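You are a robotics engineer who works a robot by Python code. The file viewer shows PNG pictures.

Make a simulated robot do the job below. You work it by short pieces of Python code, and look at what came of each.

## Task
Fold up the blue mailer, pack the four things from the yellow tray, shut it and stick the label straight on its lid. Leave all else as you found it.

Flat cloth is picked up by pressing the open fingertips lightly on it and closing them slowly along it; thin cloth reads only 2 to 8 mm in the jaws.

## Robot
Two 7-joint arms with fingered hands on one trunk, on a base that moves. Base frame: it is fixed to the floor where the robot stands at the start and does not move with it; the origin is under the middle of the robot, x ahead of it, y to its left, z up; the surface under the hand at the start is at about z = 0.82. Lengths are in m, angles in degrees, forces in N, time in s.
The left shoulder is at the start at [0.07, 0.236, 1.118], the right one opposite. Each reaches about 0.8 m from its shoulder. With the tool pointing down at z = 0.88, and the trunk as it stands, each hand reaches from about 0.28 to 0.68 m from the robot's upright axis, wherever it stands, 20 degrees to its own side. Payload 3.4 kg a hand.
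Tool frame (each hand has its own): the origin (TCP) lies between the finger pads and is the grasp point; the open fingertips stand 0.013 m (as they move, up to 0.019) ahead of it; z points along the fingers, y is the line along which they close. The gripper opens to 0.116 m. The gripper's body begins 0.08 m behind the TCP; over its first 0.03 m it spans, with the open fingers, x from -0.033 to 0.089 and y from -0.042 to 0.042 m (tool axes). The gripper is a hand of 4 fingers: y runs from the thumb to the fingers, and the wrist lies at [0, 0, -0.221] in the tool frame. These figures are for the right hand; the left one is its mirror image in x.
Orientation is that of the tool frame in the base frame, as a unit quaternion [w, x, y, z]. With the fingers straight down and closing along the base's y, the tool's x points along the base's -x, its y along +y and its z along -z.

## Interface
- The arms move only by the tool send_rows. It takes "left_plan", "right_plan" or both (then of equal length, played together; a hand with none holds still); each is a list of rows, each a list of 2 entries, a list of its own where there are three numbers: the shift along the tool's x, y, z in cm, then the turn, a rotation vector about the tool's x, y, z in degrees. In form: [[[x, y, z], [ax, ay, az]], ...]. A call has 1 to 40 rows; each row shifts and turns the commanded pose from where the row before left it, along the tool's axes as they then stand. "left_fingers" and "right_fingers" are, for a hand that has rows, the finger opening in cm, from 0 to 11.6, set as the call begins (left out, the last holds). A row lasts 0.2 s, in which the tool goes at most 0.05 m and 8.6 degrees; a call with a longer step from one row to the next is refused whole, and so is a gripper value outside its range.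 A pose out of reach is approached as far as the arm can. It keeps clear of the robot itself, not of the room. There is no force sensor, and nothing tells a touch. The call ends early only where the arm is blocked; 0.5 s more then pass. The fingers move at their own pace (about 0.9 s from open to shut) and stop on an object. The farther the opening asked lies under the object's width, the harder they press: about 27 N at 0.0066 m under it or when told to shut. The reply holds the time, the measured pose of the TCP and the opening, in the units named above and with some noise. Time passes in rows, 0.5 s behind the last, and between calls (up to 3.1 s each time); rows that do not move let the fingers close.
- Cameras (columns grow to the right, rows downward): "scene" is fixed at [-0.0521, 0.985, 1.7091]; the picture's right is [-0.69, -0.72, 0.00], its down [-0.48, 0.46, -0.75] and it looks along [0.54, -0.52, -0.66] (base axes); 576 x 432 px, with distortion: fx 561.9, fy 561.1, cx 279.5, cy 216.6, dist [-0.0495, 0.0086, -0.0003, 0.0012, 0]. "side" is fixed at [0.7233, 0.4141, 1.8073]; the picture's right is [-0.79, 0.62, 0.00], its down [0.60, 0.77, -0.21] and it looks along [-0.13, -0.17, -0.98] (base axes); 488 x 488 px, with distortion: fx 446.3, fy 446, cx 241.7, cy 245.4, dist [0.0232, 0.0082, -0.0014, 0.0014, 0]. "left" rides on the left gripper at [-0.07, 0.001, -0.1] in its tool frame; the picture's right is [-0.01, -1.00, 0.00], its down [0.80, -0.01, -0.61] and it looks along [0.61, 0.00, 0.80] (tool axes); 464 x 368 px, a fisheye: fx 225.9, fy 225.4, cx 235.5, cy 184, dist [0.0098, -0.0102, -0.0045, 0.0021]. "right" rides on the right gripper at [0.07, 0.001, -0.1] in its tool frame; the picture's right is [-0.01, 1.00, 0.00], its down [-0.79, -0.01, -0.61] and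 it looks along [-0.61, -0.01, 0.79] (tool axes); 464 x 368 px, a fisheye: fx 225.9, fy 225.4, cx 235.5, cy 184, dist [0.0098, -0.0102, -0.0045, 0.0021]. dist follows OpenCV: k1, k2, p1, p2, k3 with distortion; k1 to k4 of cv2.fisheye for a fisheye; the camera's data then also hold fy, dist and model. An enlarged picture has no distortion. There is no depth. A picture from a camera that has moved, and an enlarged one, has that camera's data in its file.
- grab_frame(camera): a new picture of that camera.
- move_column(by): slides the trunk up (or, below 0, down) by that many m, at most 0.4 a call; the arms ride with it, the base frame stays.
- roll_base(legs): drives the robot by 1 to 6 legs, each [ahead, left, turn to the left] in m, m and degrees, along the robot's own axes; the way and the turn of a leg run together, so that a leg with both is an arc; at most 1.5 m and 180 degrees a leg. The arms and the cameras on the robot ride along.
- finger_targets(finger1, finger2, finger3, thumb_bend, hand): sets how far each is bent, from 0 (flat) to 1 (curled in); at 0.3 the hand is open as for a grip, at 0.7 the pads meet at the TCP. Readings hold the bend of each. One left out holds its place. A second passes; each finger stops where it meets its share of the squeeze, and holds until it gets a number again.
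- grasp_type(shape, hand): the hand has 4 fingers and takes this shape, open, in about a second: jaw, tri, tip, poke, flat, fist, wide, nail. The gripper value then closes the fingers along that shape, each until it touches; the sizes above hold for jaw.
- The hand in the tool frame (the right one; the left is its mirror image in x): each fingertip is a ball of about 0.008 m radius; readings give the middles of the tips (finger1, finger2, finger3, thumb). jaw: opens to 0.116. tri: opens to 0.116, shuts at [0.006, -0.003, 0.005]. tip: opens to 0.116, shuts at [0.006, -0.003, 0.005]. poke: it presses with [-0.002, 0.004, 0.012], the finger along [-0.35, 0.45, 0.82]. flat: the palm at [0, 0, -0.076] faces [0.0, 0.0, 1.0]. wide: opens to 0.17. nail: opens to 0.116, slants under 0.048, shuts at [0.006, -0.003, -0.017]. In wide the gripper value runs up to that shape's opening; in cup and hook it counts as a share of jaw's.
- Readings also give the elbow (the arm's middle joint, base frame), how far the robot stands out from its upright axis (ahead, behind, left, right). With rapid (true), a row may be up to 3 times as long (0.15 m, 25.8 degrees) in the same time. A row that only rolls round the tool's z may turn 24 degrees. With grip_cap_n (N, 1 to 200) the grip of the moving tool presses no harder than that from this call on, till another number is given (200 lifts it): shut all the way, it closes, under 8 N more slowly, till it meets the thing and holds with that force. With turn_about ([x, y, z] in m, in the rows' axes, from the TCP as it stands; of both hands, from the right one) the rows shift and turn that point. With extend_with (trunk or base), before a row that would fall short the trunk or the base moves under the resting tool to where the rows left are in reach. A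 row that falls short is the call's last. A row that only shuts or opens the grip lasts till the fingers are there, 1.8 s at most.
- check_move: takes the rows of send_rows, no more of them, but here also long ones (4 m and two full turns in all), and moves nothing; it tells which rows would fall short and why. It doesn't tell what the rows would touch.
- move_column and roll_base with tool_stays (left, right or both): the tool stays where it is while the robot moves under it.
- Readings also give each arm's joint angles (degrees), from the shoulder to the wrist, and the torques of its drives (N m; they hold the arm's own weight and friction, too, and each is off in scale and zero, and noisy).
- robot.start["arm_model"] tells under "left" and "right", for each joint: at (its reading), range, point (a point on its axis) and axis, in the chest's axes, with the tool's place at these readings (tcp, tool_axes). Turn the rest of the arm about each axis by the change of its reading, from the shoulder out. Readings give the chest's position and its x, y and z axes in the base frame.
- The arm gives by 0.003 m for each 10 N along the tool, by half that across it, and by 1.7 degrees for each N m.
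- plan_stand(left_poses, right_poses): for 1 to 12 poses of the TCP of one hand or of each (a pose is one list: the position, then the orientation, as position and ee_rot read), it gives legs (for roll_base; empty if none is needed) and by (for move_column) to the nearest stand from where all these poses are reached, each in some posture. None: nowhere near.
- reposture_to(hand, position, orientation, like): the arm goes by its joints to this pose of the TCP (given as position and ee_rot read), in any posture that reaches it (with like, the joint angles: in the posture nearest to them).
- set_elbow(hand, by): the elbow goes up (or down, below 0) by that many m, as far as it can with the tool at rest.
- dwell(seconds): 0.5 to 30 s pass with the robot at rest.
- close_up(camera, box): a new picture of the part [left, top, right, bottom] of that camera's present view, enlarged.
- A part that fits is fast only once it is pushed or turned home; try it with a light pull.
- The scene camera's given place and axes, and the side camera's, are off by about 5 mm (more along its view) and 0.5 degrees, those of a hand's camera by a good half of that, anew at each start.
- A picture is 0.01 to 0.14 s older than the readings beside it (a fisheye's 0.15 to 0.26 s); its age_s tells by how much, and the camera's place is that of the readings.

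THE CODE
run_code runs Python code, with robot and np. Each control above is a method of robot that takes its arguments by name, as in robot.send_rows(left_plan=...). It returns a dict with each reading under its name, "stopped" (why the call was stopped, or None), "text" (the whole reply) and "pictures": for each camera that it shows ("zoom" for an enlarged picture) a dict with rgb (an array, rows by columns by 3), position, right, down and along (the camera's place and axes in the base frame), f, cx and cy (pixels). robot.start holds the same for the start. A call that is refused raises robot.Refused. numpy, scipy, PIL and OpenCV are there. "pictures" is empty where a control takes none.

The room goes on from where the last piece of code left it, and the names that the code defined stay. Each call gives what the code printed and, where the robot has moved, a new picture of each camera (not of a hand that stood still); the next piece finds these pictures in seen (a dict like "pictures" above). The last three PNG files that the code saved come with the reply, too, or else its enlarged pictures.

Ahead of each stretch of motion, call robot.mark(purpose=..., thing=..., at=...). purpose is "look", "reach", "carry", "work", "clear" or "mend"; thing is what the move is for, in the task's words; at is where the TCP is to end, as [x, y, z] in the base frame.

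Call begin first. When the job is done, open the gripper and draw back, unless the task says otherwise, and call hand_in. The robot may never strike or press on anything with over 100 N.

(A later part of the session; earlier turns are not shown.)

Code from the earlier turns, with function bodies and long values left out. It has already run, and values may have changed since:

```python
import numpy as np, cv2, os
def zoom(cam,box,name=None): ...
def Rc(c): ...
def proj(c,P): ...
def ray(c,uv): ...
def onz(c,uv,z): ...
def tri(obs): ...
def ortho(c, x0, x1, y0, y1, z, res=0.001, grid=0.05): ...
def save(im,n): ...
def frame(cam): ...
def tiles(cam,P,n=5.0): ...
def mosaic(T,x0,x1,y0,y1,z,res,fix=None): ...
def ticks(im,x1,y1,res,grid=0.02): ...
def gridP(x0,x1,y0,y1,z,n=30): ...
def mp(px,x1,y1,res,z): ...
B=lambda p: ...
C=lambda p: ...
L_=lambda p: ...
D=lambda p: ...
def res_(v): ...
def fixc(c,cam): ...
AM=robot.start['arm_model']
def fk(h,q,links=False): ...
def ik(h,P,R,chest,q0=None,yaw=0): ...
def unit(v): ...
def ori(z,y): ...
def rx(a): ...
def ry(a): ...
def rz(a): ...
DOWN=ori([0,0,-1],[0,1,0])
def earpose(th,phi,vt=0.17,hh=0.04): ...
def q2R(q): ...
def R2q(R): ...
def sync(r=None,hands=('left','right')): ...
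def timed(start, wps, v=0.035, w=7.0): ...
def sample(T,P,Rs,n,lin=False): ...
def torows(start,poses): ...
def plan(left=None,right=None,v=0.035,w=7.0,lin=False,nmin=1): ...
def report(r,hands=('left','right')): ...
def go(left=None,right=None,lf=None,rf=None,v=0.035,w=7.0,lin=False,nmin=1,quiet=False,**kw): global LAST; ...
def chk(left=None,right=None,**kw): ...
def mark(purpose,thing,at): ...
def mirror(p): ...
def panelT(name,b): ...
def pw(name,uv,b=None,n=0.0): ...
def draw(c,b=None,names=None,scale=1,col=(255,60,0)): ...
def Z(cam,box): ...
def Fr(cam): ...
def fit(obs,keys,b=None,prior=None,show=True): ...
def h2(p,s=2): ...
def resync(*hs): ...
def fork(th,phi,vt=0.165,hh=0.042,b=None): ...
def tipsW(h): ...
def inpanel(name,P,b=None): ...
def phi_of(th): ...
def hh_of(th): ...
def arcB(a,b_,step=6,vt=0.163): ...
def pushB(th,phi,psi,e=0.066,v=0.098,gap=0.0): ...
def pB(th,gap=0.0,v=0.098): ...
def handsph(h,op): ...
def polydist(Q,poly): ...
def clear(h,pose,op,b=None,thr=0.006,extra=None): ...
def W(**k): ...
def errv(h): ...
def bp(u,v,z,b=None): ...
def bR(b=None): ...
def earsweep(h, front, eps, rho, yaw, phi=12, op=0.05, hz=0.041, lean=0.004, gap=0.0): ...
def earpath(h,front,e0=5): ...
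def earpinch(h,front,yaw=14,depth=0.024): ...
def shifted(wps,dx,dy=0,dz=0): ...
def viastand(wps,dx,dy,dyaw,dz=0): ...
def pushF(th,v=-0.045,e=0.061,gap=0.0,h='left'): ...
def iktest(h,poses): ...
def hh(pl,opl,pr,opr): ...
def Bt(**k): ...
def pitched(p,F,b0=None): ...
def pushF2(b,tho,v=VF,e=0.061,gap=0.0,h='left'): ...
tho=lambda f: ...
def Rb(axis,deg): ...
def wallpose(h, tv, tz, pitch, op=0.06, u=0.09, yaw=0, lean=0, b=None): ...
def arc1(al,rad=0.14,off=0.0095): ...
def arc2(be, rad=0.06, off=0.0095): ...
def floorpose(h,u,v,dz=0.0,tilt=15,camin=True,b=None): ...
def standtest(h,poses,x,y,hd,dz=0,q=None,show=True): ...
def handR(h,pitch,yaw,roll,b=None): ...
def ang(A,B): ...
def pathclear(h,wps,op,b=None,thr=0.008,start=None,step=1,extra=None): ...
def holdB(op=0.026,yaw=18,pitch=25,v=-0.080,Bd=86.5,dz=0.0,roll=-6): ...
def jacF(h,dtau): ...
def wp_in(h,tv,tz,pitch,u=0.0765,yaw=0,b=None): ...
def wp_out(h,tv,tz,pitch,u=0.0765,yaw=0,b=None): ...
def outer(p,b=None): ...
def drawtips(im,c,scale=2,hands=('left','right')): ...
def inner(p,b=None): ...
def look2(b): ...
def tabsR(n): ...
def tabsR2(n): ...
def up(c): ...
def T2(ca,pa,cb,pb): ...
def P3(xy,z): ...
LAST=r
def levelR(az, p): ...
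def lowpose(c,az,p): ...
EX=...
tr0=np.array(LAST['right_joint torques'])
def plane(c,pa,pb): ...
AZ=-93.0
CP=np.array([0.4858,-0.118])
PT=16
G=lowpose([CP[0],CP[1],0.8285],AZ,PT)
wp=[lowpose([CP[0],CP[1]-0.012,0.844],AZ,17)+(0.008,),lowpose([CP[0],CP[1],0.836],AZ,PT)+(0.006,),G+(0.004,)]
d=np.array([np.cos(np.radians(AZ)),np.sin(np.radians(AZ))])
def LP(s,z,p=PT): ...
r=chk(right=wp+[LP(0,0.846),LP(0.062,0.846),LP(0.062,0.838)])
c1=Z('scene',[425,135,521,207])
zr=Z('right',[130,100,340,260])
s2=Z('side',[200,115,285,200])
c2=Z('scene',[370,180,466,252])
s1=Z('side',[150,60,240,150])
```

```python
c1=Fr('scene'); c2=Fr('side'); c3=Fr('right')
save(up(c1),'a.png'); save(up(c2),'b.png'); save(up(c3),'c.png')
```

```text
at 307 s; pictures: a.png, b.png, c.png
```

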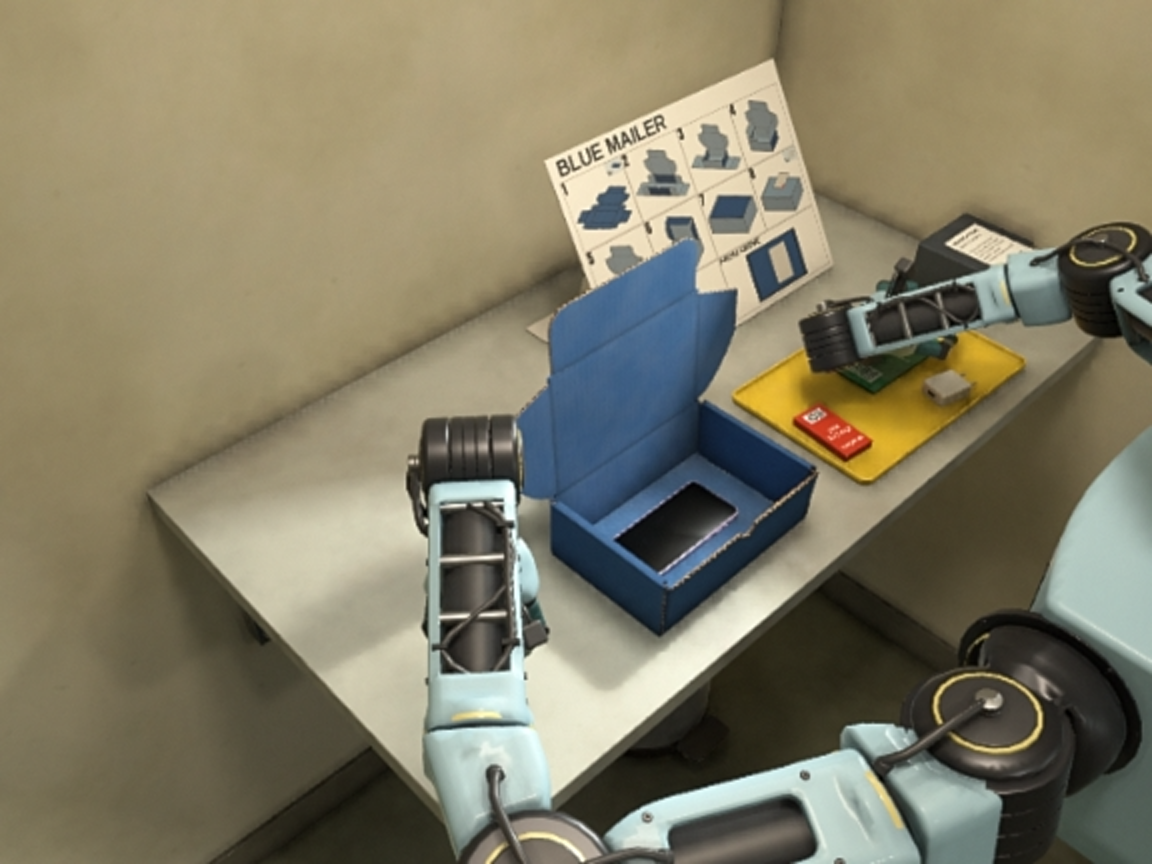

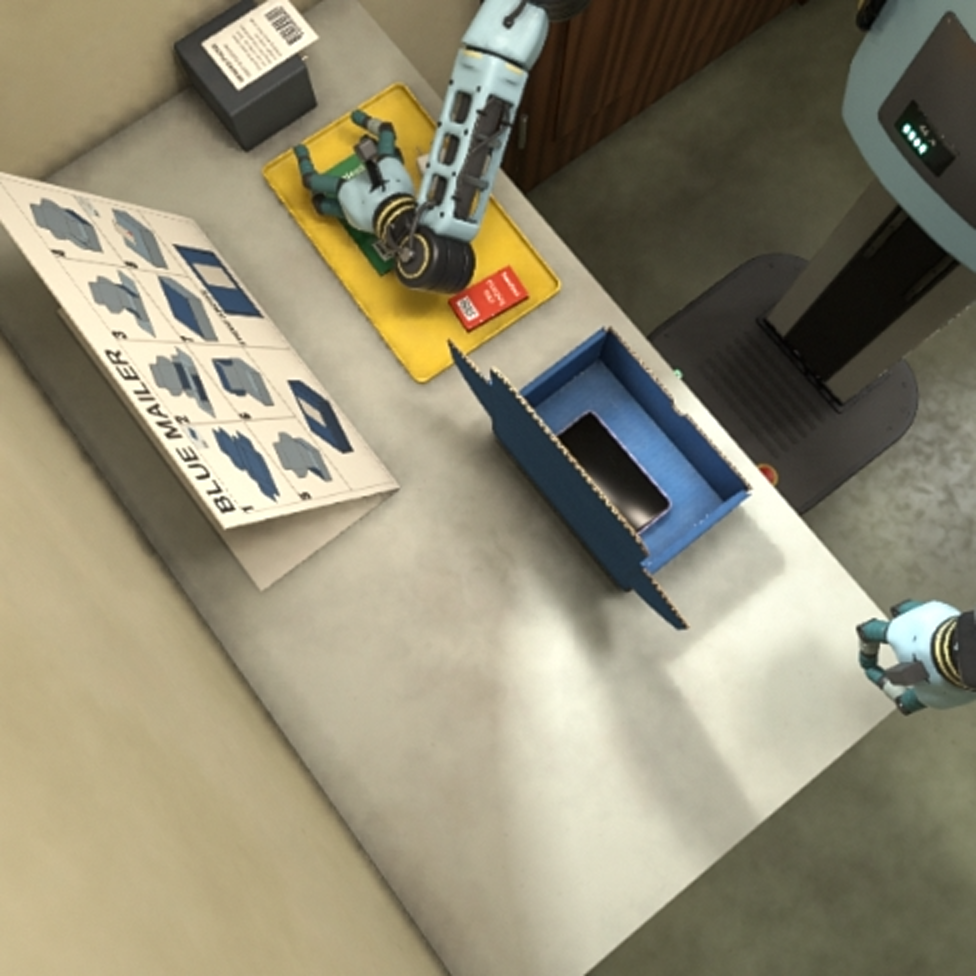

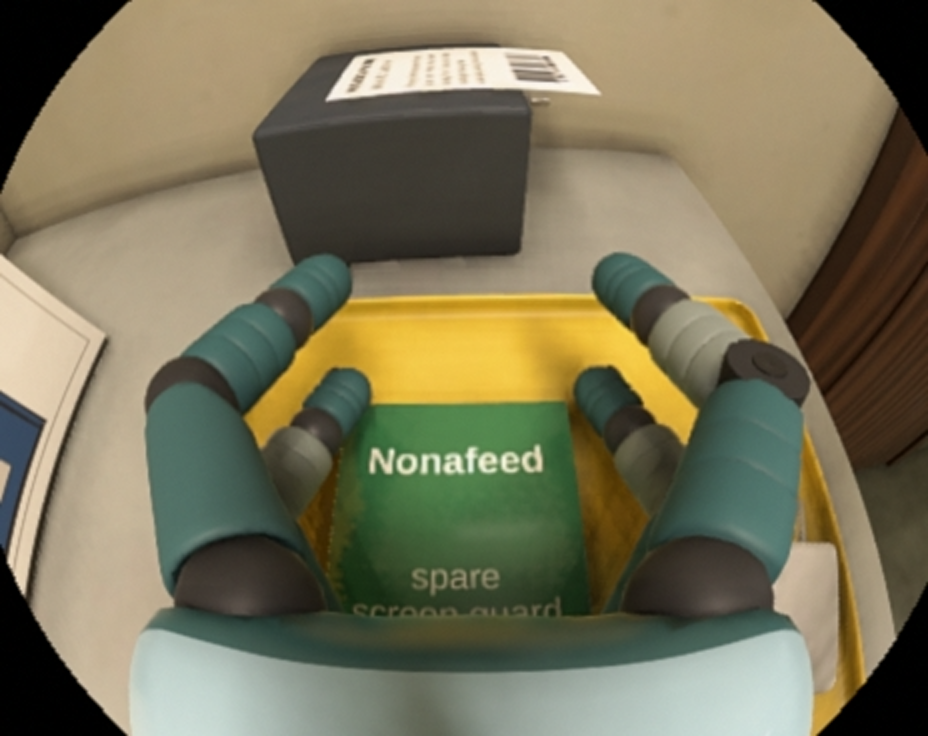

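```python
for px in [(530,192),(640,115),(795,2)]:
    print('floor line',np.round(onz(c2,h2(px),0.0),3))
print(EX)
RP=rz(88)@rx(0)@DOWN
RPl=Rb([np.cos(np.radians(-2)),np.sin(np.radians(-2)),0],7)@RP
print(np.round(RPl,3))
LPo=rz(88)@DOWN
for st in [(0.0,0.07,0),(0.02,0.12,0),(0.03,0.15,0),(0.02,0.17,-10),(0.0,0.2,-20),(0.0,0.22,-25)]:
    print(st)
    standtest('right',[(np.array([0.486,-0.16,0.84]),RPl)],*st)
    standtest('left',[(np.array([0.445,0.068,0.838]),rz(83.7)@DOWN),(np.array([0.49,-0.06,0.838]),LPo)],*st)
```

```text
floor line [-0.022 -0.373  0.   ]
floor line [-0.337 -0.369  0.   ]
floor line [-0.806 -0.37   0.   ]
{'chg': (array([ 0.371, -0.123,  0.82 ]), array([ 0.419, -0.07 ,  0.844])), 'red': (array([0.4 , 0.04, 0.82]), array([0.49 , 0.095, 0.835])), 'rimfar': (array([ 0.562, -0.235,  0.82 ]), array([0.57 , 0.105, 0.835])), 'disp': (array([ 0.41, -0.38,  0.82]), array([ 0.57 , -0.265,  0.93 ])), 'floor': (array([ 0.36 , -0.235,  0.82 ]), array([0.57  , 0.105 , 0.8237])), 'pack': (array([ 0.45 , -0.187,  0.82 ]), array([ 0.523, -0.036,  0.828]))}
[[-0.035 -0.999  0.004]
 [-0.992  0.035  0.122]
 [-0.122  0.    -0.993]]
(0.0, 0.07, 0)
[ 0.486 -0.16   0.84 ] [  76.   55.  -83.   99.   86.  -82. -135.] 0.0 elbow [ 0.25 -0.38  1.08] wrist [ 0.49 -0.19  1.06]
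[0.445 0.068 0.838] [  88.   16.  -98.   91.   88.  -82. -111.] 0.0 elbow [0.34 0.35 1.1 ] wrist [0.45 0.07 1.06]
[ 0.49  -0.06   0.838] [  82.  -18.  -91.   43.   84.  -86. -121.] 0.0 elbow [0.32 0.19 1.08] wrist [ 0.49 -0.06  1.06]
(0.02, 0.12, 0)
[ 0.486 -0.16   0.84 ] [  74.   65.  -82.  103.   88.  -82. -140.] 0.0 elbow [ 0.23 -0.35  1.08] wrist [ 0.49 -0.19  1.06]
[0.445 0.068 0.838] [  88.    7.  -98.   87.   88.  -82. -106.] 0.0 elbow [0.37 0.36 1.1 ] wrist [0.45 0.07 1.06]
[ 0.49  -0.06   0.838] [  81.  -23.  -90.   42.   82.  -84. -116.] 9.0 elbow [0.33 0.22 1.08] wrist [ 0.48 -0.04  1.06]
(0.03, 0.15, 0)
[ 0.486 -0.16   0.84 ] [  70.   69.  -77.  104.   88.  -82. -144.] 0.0 elbow [ 0.22 -0.33  1.08] wrist [ 0.49 -0.19  1.06]
[0.445 0.068 0.838] [  87.    1.  -97.   83.   88.  -82. -104.] 0.0 elbow [0.37 0.36 1.1 ] wrist [0.45 0.07 1.06]
[ 0.49  -0.06   0.838] [  81.  -23.  -90.   46.   81.  -81. -112.] 19.0 elbow [0.34 0.25 1.08] wrist [ 0.47 -0.02  1.06]
(0.02, 0.17, -10)
[ 0.486 -0.16   0.84 ] [  79.   51.  -86.   89.   89.  -83. -151.] 0.0 elbow [ 0.2  -0.3   1.08] wrist [ 0.49 -0.19  1.06]
[0.445 0.068 0.838] [ 88.  11. -98.  89.  88. -82. -98.] 0.0 elbow [0.4  0.37 1.1 ] wrist [0.45 0.07 1.06]
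[ 0.49  -0.06   0.838] [  82.  -23.  -90.   34.   83.  -84. -115.] 4.4 elbow [0.34 0.22 1.09] wrist [ 0.49 -0.05  1.06]
(0.0, 0.2, -20)
[ 0.486 -0.16   0.84 ] [  82.   29.  -87.   63.   91.  -84. -164.] 0.0 elbow [ 0.18 -0.23  1.08] wrist [ 0.49 -0.19  1.06]
[0.445 0.068 0.838] [ 88.  20. -98.  90.  88. -82. -95.] 0.0 elbow [0.42 0.37 1.1 ] wrist [0.45 0.07 1.06]
[ 0.49  -0.06   0.838] [  82.  -19.  -87.   27.   81.  -86. -116.] 0.0 elbow [0.34 0.2  1.09] wrist [ 0.49 -0.06  1.06]
(0.0, 0.22, -25)
[ 0.486 -0.16   0.84 ] [  82.   19.  -86.   50.   90.  -85. -172.] 0.6 elbow [ 0.18 -0.19  1.08] wrist [ 0.48 -0.19  1.06]
[0.445 0.068 0.838] [ 87.  24. -97.  92.  87. -82. -92.] 0.0 elbow [0.44 0.37 1.1 ] wrist [0.45 0.07 1.06]
[ 0.49  -0.06   0.838] [  82.  -13.  -87.   33.   82.  -86. -112.] 0.0 elbow [0.36 0.22 1.08] wrist [ 0.49 -0.06  1.06]
at 307 s; pictures: none, as the robot has not moved
```

```python
print(np.array(AM['left']['range']).tolist()); print(np.array(AM['right']['range']).tolist())
def st_eval(x,y,hd,dz=0):
    ch=np.array([x+0.004,y,1.1185+dz])
    q,e1,e2=ik('right',np.array([0.486,-0.16,0.84]),RPl,ch,[76,55,-83,99,86,-82,-135],hd); P,RT_,pts,ax=fk('right',q,True); el=(pts@rz(hd).T+ch)[3]
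    ql,e1l,e2l=ik('left',np.array([0.49,-0.064,0.838]),LPo,ch,[82,-18,-91,43,84,-86,-121],hd)
    return e1,q[6],el[1],e1l,ql[1],ql[3]
for hd in(-10,-15,-20):
    for x in(0.02,0.04):
        for y in(0.15,0.17,0.19,0.21):
            print((x,y,hd),np.round(st_eval(x,y,hd),2))
save(cv2.resize(Z('scene',[250,280,450,430])['rgb'],None,fx=1,fy=1),'a.png')
save(Z('side',[300,100,488,288])['rgb'],'b.png')
```

```text
[[-66.0, 170.0], [-23.0, 147.0], [-147.0, 147.0], [2.0, 144.0], [-164.0, 164.0], [-115.0, 115.0], [-172.0, 172.0]]
[[-66.0, 170.0], [-23.0, 147.0], [-147.0, 147.0], [2.0, 144.0], [-164.0, 164.0], [-115.0, 115.0], [-172.0, 172.0]]
(0.02, 0.15, -10) [   0.   -148.02   -0.32    0.    -20.74   36.83]
(0.02, 0.17, -10) [   0.   -151.17   -0.3     5.97  -23.     34.46]
(0.02, 0.19, -10) [   0.   -154.4    -0.29   14.08  -23.     36.04]
(0.02, 0.21, -10) [   0.   -157.7    -0.27   22.39  -23.     37.45]
(0.04, 0.15, -10) [   0.   -145.87   -0.33    0.    -17.31   46.32]
(0.04, 0.17, -10) [   0.   -149.11   -0.31    2.    -23.     37.72]
(0.04, 0.19, -10) [   0.   -152.42   -0.3    10.28  -23.     39.16]
(0.04, 0.21, -10) [   0.   -155.78   -0.28   18.74  -23.     40.44]
(0.02, 0.15, -15) [   0.   -150.44   -0.3     0.     -9.26   50.74]
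(0.02, 0.17, -15) [   0.   -153.5    -0.29    0.    -16.12   40.17]
(0.02, 0.19, -15) [   0.   -156.65   -0.27    2.19  -23.     29.29]
(0.02, 0.21, -15) [   0.   -159.9    -0.26   10.25  -23.     30.92]
(0.04, 0.15, -15) [   0.   -148.     -0.32    0.     -7.42   57.4 ]
(0.04, 0.17, -15) [   0.   -151.14   -0.3     0.    -13.38   48.48]
(0.04, 0.19, -15) [   0.   -154.36   -0.29    0.    -20.91   36.47]
(0.04, 0.21, -15) [   0.   -157.65   -0.27    6.47  -23.     34.12]
(0.02, 0.15, -20) [   0.   -153.5    -0.29    0.      0.53   61.25]
(0.02, 0.17, -20) [   0.   -156.51   -0.27    0.     -5.     53.22]
(0.02, 0.19, -20) [   0.   -159.62   -0.26    0.    -11.55   43.14]
(0.02, 0.21, -20) [   0.   -162.85   -0.24    0.01  -20.93   27.59]
(0.04, 0.15, -20) [   0.   -150.74   -0.3     0.      1.6    66.63]
(0.04, 0.17, -20) [   0.   -153.79   -0.29    0.     -3.54   59.28]
(0.04, 0.19, -20) [   0.   -156.95   -0.27    0.     -9.36   50.51]
(0.04, 0.21, -20) [   0.   -160.19   -0.26    0.    -16.55   39.04]
at 307 s; pictures: a.png, b.png
```

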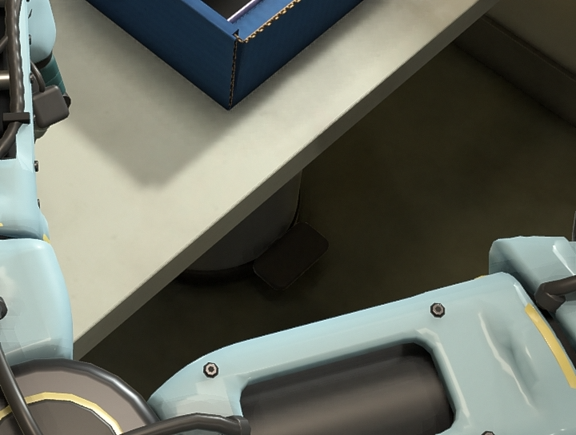

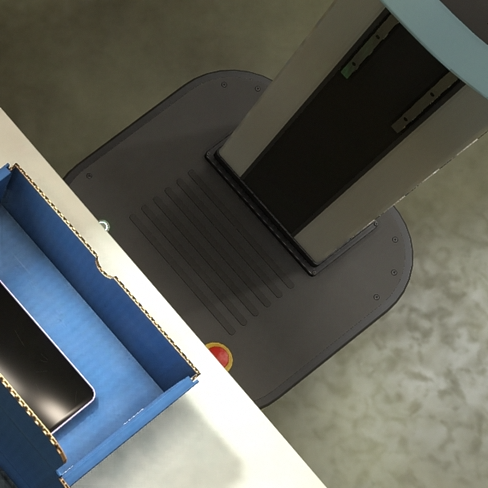

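```python
cz=Z('scene',[250,280,450,430])
for px in [(252,268),(275,290),(328,243),(305,222),(190,275),(230,282)]:
    print('bin',np.round(onz(cz,px,0.02),3))
cs=Z('side',[300,100,488,288])
for px in [(66,178),(130,122),(200,76),(240,70),(270,80),(398,208),(412,260),(385,312),(262,407)]:
    print('base',np.round(onz(cs,px,0.2),3),np.round(onz(cs,px,0.3),3))
print(np.array(AM['left']['point']), np.array(AM['left']['axis']))
```

```text
bin [0.597 0.091 0.02 ]
bin [0.558 0.093 0.02 ]
bin [ 0.557 -0.003  0.02 ]
bin [ 0.596 -0.005  0.02 ]
bin [0.642 0.152 0.02 ]
bin [0.603 0.124 0.02 ]
base [0.073 0.096 0.2  ] [0.114 0.116 0.3  ]
base [-0.059  0.087  0.2  ] [-0.011  0.107  0.3  ]
base [-0.191  0.095  0.2  ] [-0.134  0.115  0.3  ]
base [-0.245  0.125  0.2  ] [-0.185  0.143  0.3  ]
base [-0.27   0.165  0.2  ] [-0.208  0.18   0.3  ]
base [-0.28   0.431  0.2  ] [-0.217  0.43   0.3  ]
base [-0.24   0.501  0.2  ] [-0.18   0.496  0.3  ]
base [-0.155  0.534  0.2  ] [-0.101  0.527  0.3  ]
base [0.077 0.528 0.2  ] [0.118 0.521 0.3  ]
[[ 0.0675  0.1674  0.0005]
 [ 0.0675  0.2343  0.0006]
 [ 0.0683  0.3125 -0.0244]
 [ 0.0971  0.4975 -0.0733]
 [ 0.1909  0.4932 -0.0353]
 [ 0.3657  0.429   0.0537]
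 [ 0.3658  0.4291 -0.0013]] [[ 0.     -1.     -0.0016]
 [ 0.9995  0.      0.0325]
 [-0.01   -0.9523  0.3051]
 [ 0.3477 -0.2894 -0.8918]
 [-0.8468  0.3115 -0.4312]
 [-0.3438 -0.939  -0.0032]
 [-0.0032 -0.0022  1.    ]]
at 307 s; pictures: 572_zoom.png, 573_zoom.png
```

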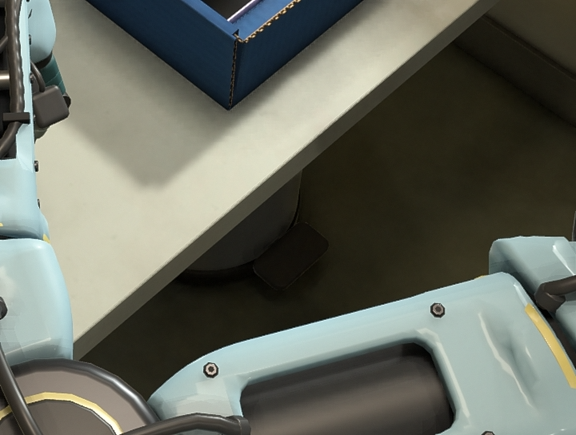

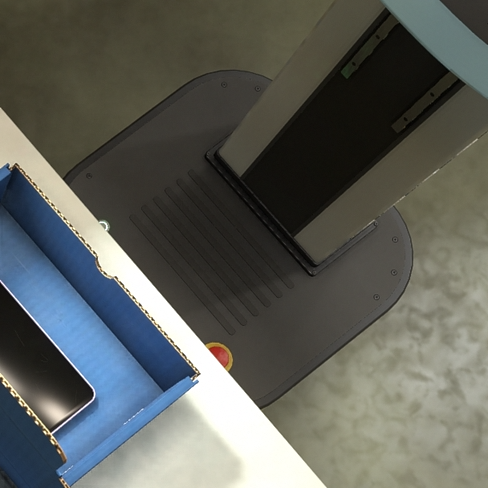

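```python
dA=Z('side',[75,0,175,100]); dB=Z('right',[110,0,320,150]); dC=Z('scene',[440,90,540,165])
save(up(dA),'a.png'); save(up(dB),'b.png'); save(up(dC),'c.png')
```

```text
at 307 s; pictures: a.png, b.png, c.png
```

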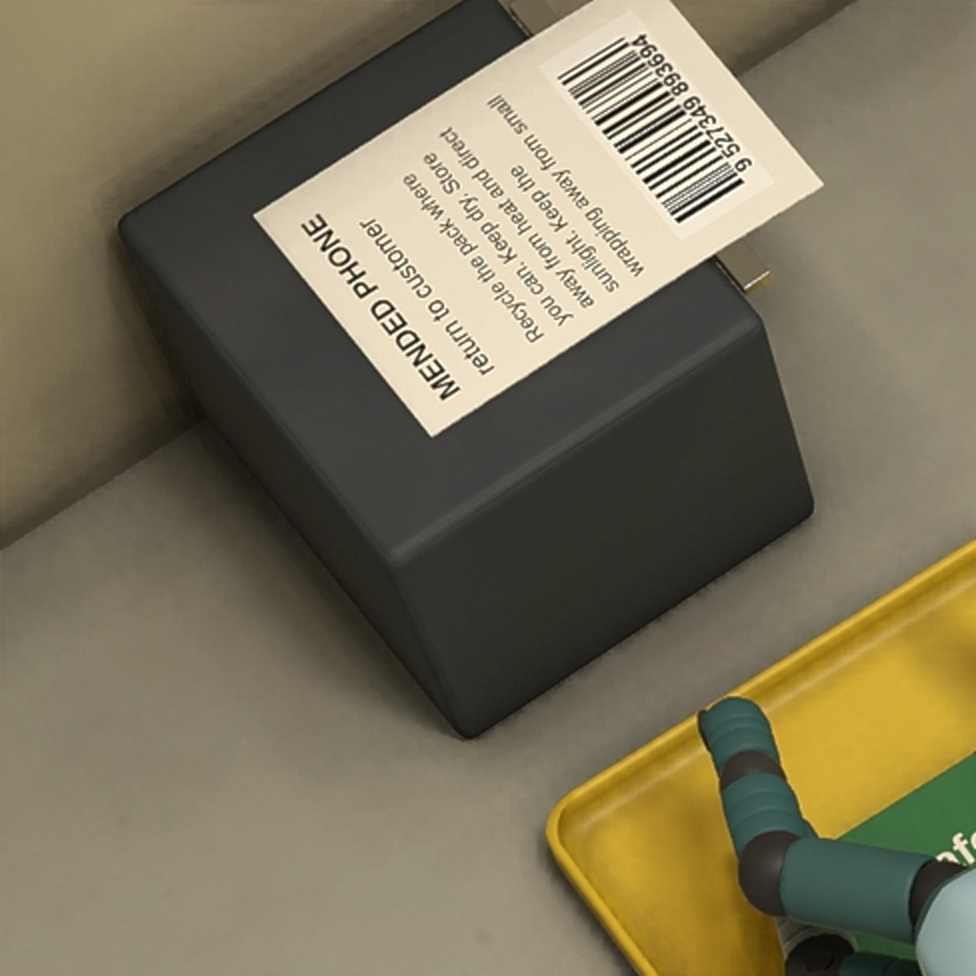

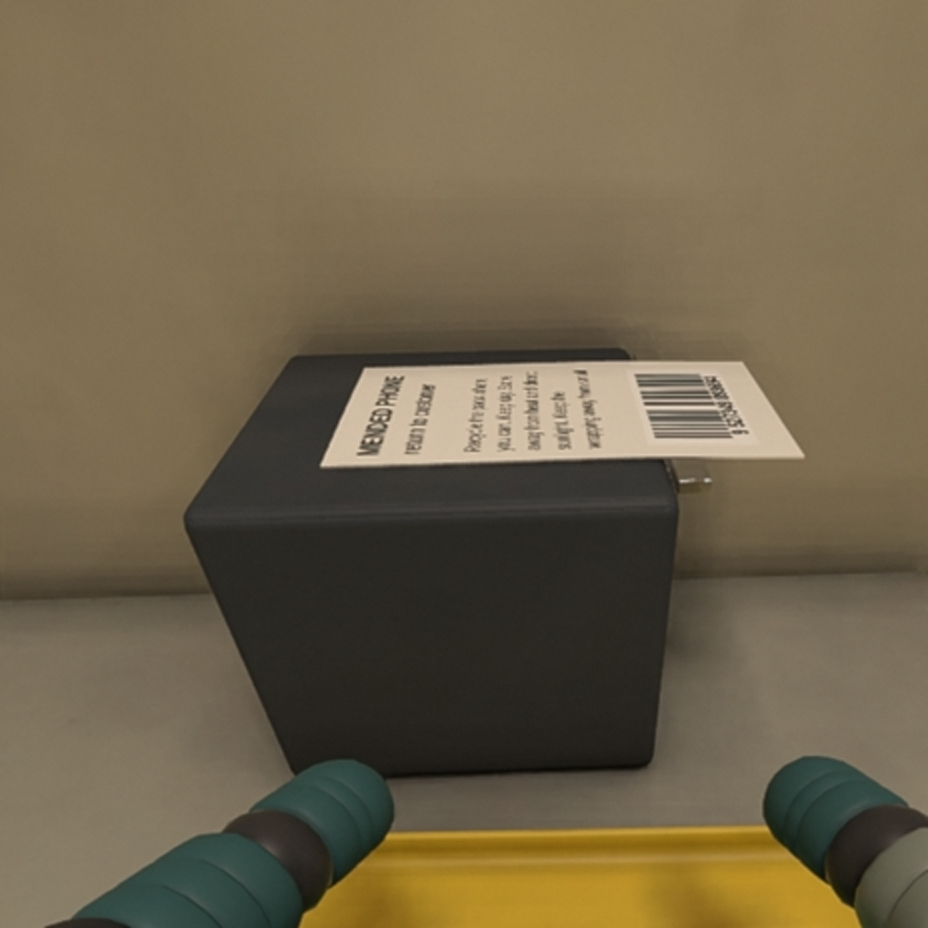

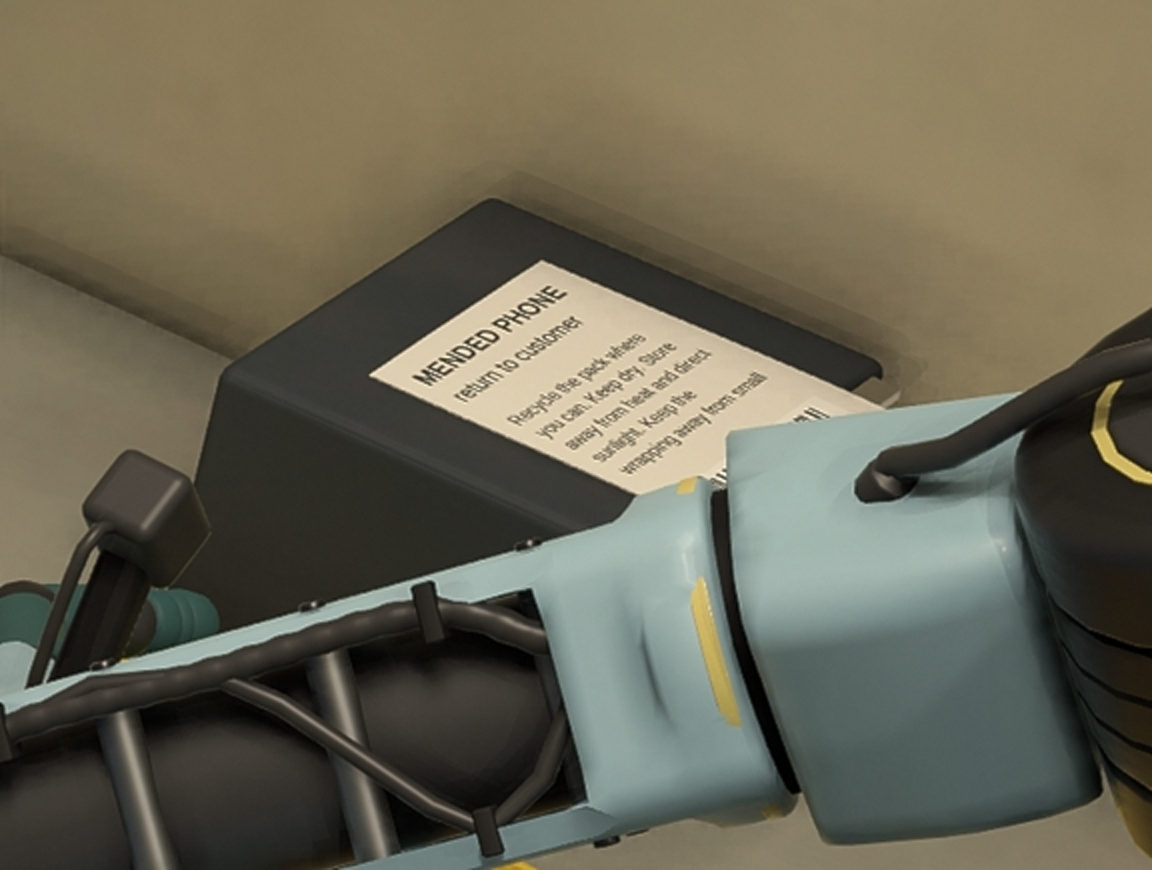

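```python
def T3(*a):
    p,e=tri([(c,h2(px)) for c,px in a]); return np.round(p,4),np.round(e,4)
LB={}
LB['far-left']=T3((dA,(432,437)),(dB,(321,465)),(dC,(370,375)))
LB['far-right']=T3((dA,(253,215)),(dB,(364,367)),(dC,(542,260)))
LB['near-left']=T3((dA,(824,183)),(dB,(804,457)))
for k in LB: print(k,LB[k])
zt=LB['far-left'][0][2]
print('near-right',onz(dB,h2((742,362)),zt), 'near-left',onz(dB,h2((804,457)),zt),'far-right',onz(dB,h2((364,367)),zt))
print('disp top far-left',T3((dA,(392,556)),(dB,(186,516)),(dC,(222,372))))
print('disp top near-left',T3((dA,(762,322)),(dB,(677,503))))
print('disp top far-right',T3((dA,(120,223)),(dB,(294,356)),(dC,(492,198))))
print('disp bottom near-left',T3((dA,(813,516)),(dB,(652,764))))
print('lip near-left',T3((dA,(769,270)),(dB,(711,479))))
```

```text
far-left (array([ 0.5333, -0.2881,  0.8962]), array([0.0005, 0.0011, 0.0006]))
far-right (array([ 0.5332, -0.3642,  0.8964]), array([0.0008, 0.0015, 0.0008]))
near-left (array([ 0.4196, -0.2891,  0.8944]), array([0.0011, 0.0011]))
near-right [ 0.4219 -0.3594  0.8962] near-left [ 0.4226 -0.2838  0.8962] far-right [ 0.5347 -0.364   0.8962]
disp top far-left (array([ 0.5592, -0.2676,  0.8946]), array([0.0016, 0.0011, 0.0006]))
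disp top near-left (array([ 0.4534, -0.2673,  0.8938]), array([0.0009, 0.0009]))
disp top far-right (array([ 0.5586, -0.3837,  0.8949]), array([0.0002, 0.001 , 0.0009]))
disp bottom near-left (array([ 0.4542, -0.2658,  0.8238]), array([0., 0.]))
lip near-left (array([ 0.4441, -0.2773,  0.8947]), array([0.001, 0.001]))
at 307 s; pictures: none, as the robot has not moved
```

```python
EX['disp']=(np.array([0.418,-0.385,0.82]),np.array([0.561,-0.265,0.897]))
xa=np.array([np.cos(np.radians(-2)),np.sin(np.radians(-2)),0])
R1=Rb(xa,-18)@RP
pR1=np.array([0.485,-0.168,0.885])
pL1=np.array([0.398,0.354,0.955]); RL1=rz(83.7+19.4)@DOWN
sync(LAST,['right'])
iktest('right',[(pR1,R1)]); iktest('left',[(pL1,RL1)])
standtest('right',[(pR1,R1),(np.array([0.486,-0.16,0.84]),RPl)],0.02,0.18,-20)
wR=[(pR1,R1)]; wL=[(np.array([0.39,0.49,0.975]),rz(135)@DOWN),(pL1,RL1)]
pathclear('right',wR,0.088,extra=EX); pathclear('left',wL,0.106,extra=EX,thr=0.02)
chk(left=wL,right=wR);
```

```text
[ 0.485 -0.168  0.885] [  93.   61. -100.   77.   76.  -89. -162.] 0.0 elbow [ 0.19 -0.15  1.13] wrist [ 0.49 -0.1   1.1 ]
[0.398 0.354 0.955] [106.  25. -98. 100. 104. -87. -93.] 0.0 elbow [0.29 0.64 1.19] wrist [0.4  0.35 1.18]
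[ 0.485 -0.168  0.885] [  94.   25. -100.   79.   80.  -93. -144.] 0.0 elbow [ 0.22 -0.24  1.13] wrist [ 0.49 -0.1   1.1 ]
[ 0.486 -0.16   0.84 ] [  82.   33.  -89.   73.   91.  -83. -158.] 0.0 elbow [ 0.19 -0.27  1.09] wrist [ 0.49 -0.19  1.06]
10 every row is in reach
left fingertips at the last pose, as now bent (base frame): [[0.388, 0.37, 0.95], [0.399, 0.334, 0.95], [0.408, 0.336, 0.95], [0.397, 0.373, 0.951]]
right fingertips at the last pose, as now bent (base frame): [[0.446, -0.186, 0.886], [0.447, -0.15, 0.874], [0.525, -0.153, 0.874], [0.524, -0.189, 0.886]]
at 307 s; pictures: scene, side
```

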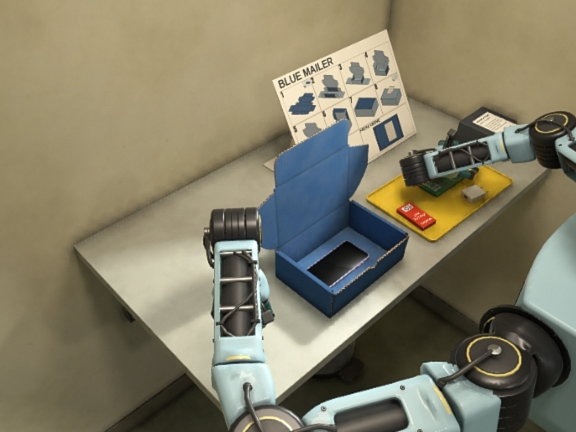

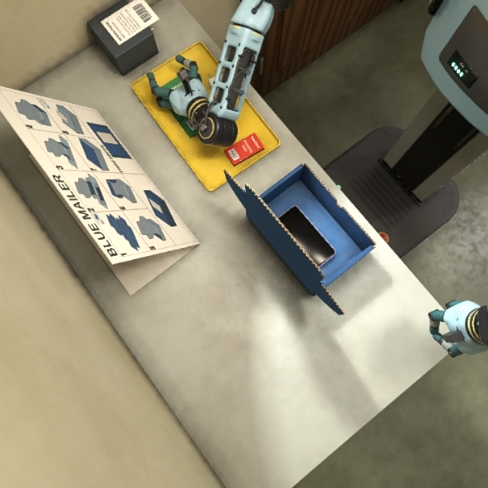

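```python
mark('mend','green screen-guard pack and red lead box from the yellow tray',pR1)
r=go(left=wL,right=wR,lf=10.6,rf=8.8,grip_cap_n=16)
print(r['right_elbow'],r['left_elbow'],r['robot x, y, heading'])
```

```text
rows 10
t 310.1 stopped None
  left [0.398  0.3547 0.9528] err mm [ 0.   0.7 -2.2] deg [ 0.1 -0.2  0.1] open 0.1061 q [88, 24, -78, 101, 90, -102, -90]
  right [ 0.4858 -0.1687  0.8834] err mm [ 0.8 -0.7 -1.6] deg [ 0.  -0.3 -0.3] open 0.0893 q [88, 62, -91, 78, 72, -92, -162]
[0.1844, -0.15, 1.1105] [0.2968, 0.6377, 1.1139] [-0.0396, 0.3184, -0.6]
at 310 s; pictures: scene, right, left, side
```

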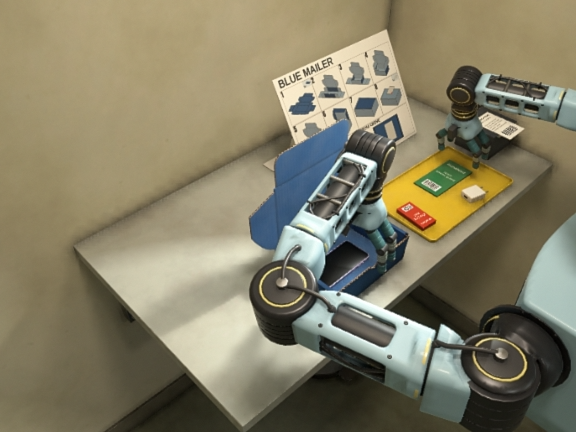

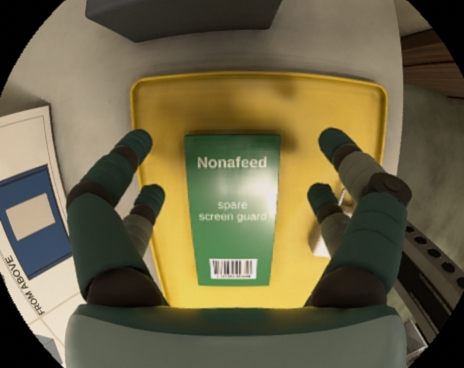

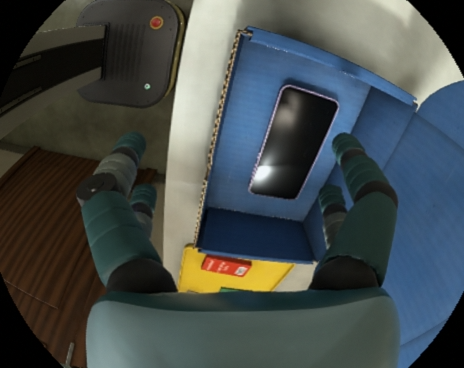

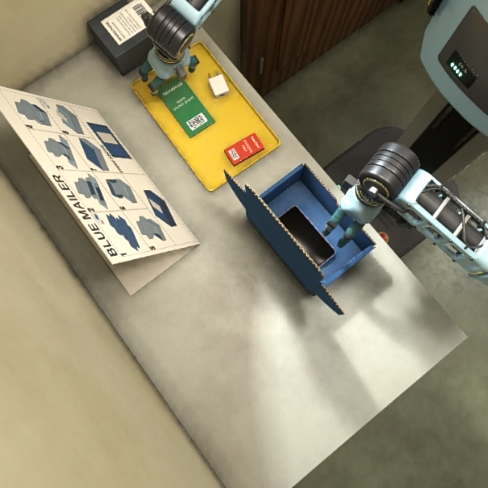

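```python
cR0=Fr('right'); cL0=Fr('left')
mark('reach','red lead box',[0.445,0.068,0.955])
r=robot.roll_base(legs=[[0.083,-0.125,-19.4]],tool_stays='right'); LAST=r; sync(r)
print(r['text'][:200]); report(r); print(r['right_elbow'],r['left_elbow'],r['robot x, y, heading'],r['chest position'])
cR=Fr('right'); cL=Fr('left')
save(up(cR),'a.png'); save(up(cL),'b.png')
```

```text
time_s: 313.7
left_position: [0.4486, 0.0699, 0.9528]
left_ee_rot: [0.002, -0.667, 0.745, -0.001]
left_opening: 0.1061
left_shape: jaw
left_bend: [0.34, 0.33, 0.34, 0.33]
left_fingertips: [[-0.0191, 0
t 313.7 stopped None
  left [0.4486 0.0699 0.9528] err mm [0. 0. 0.] deg [0. 0. 0.] open 0.1061 q [88, 25, -78, 101, 90, -102, -90]
  right [ 0.4876 -0.1707  0.8848] err mm [0. 0. 0.] deg [0. 0. 0.] open 0.0893 q [88, 27, -90, 81, 73, -99, -144]
[0.2221, -0.2461, 1.1051] [0.4438, 0.3697, 1.1147] [0.0265, 0.1755, -19.8] [0.0291, 0.1751, 1.1184]
at 314 s; pictures: scene, left, side, a.png, b.png
```

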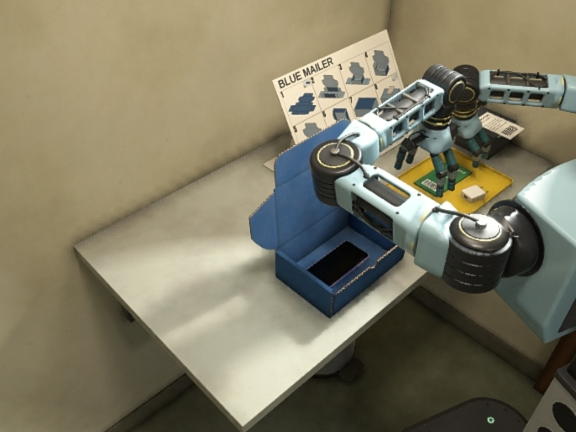

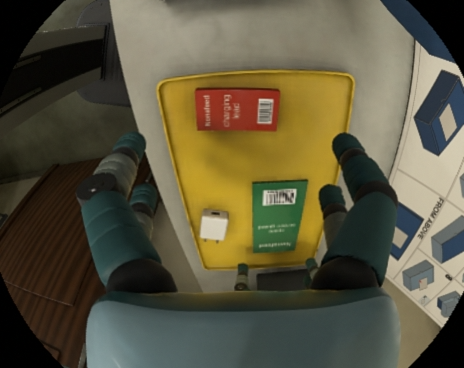

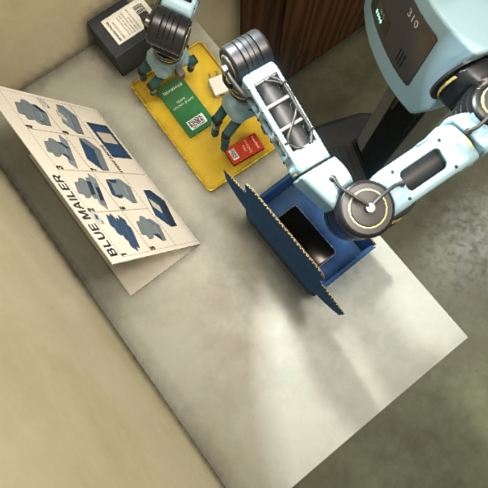

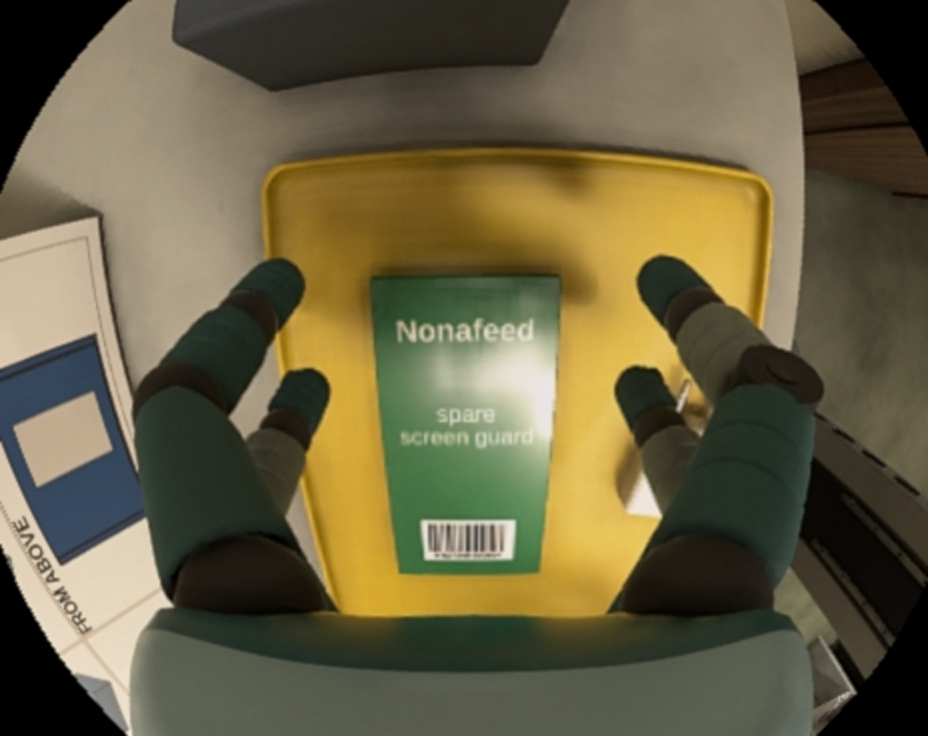

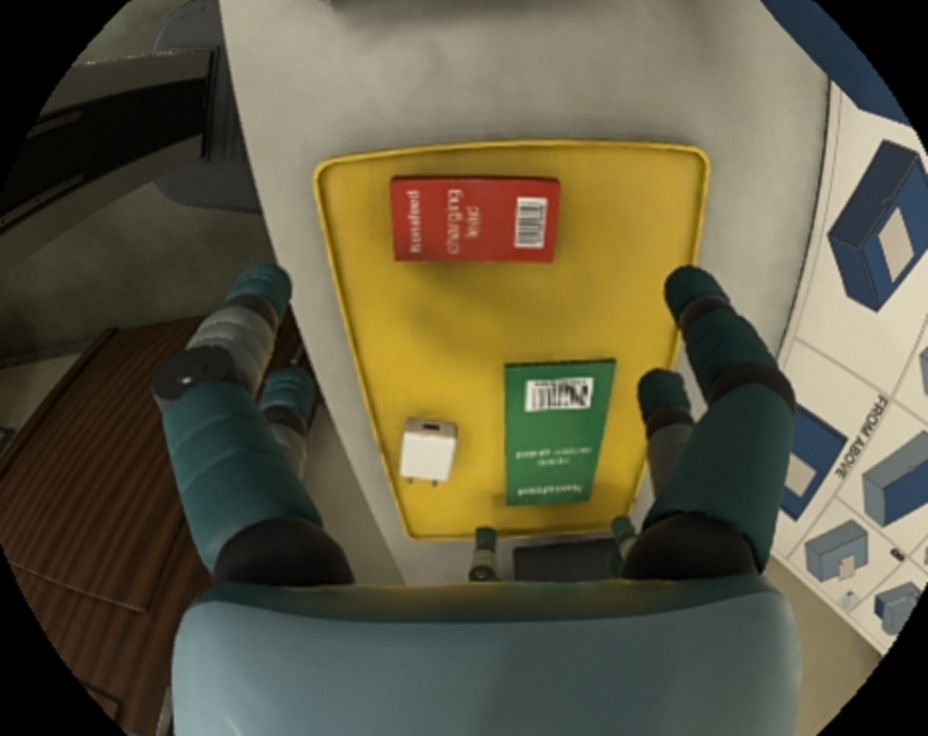

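```python
zL=Z('left',[170,50,300,150]); zL2=Z('left',[190,165,330,275]); zR=Z('right',[150,60,320,200])
save(up(zL),'a.png'); save(up(zL2),'b.png'); save(up(zR),'c.png')
```

```text
at 314 s; pictures: a.png, b.png, c.png
```

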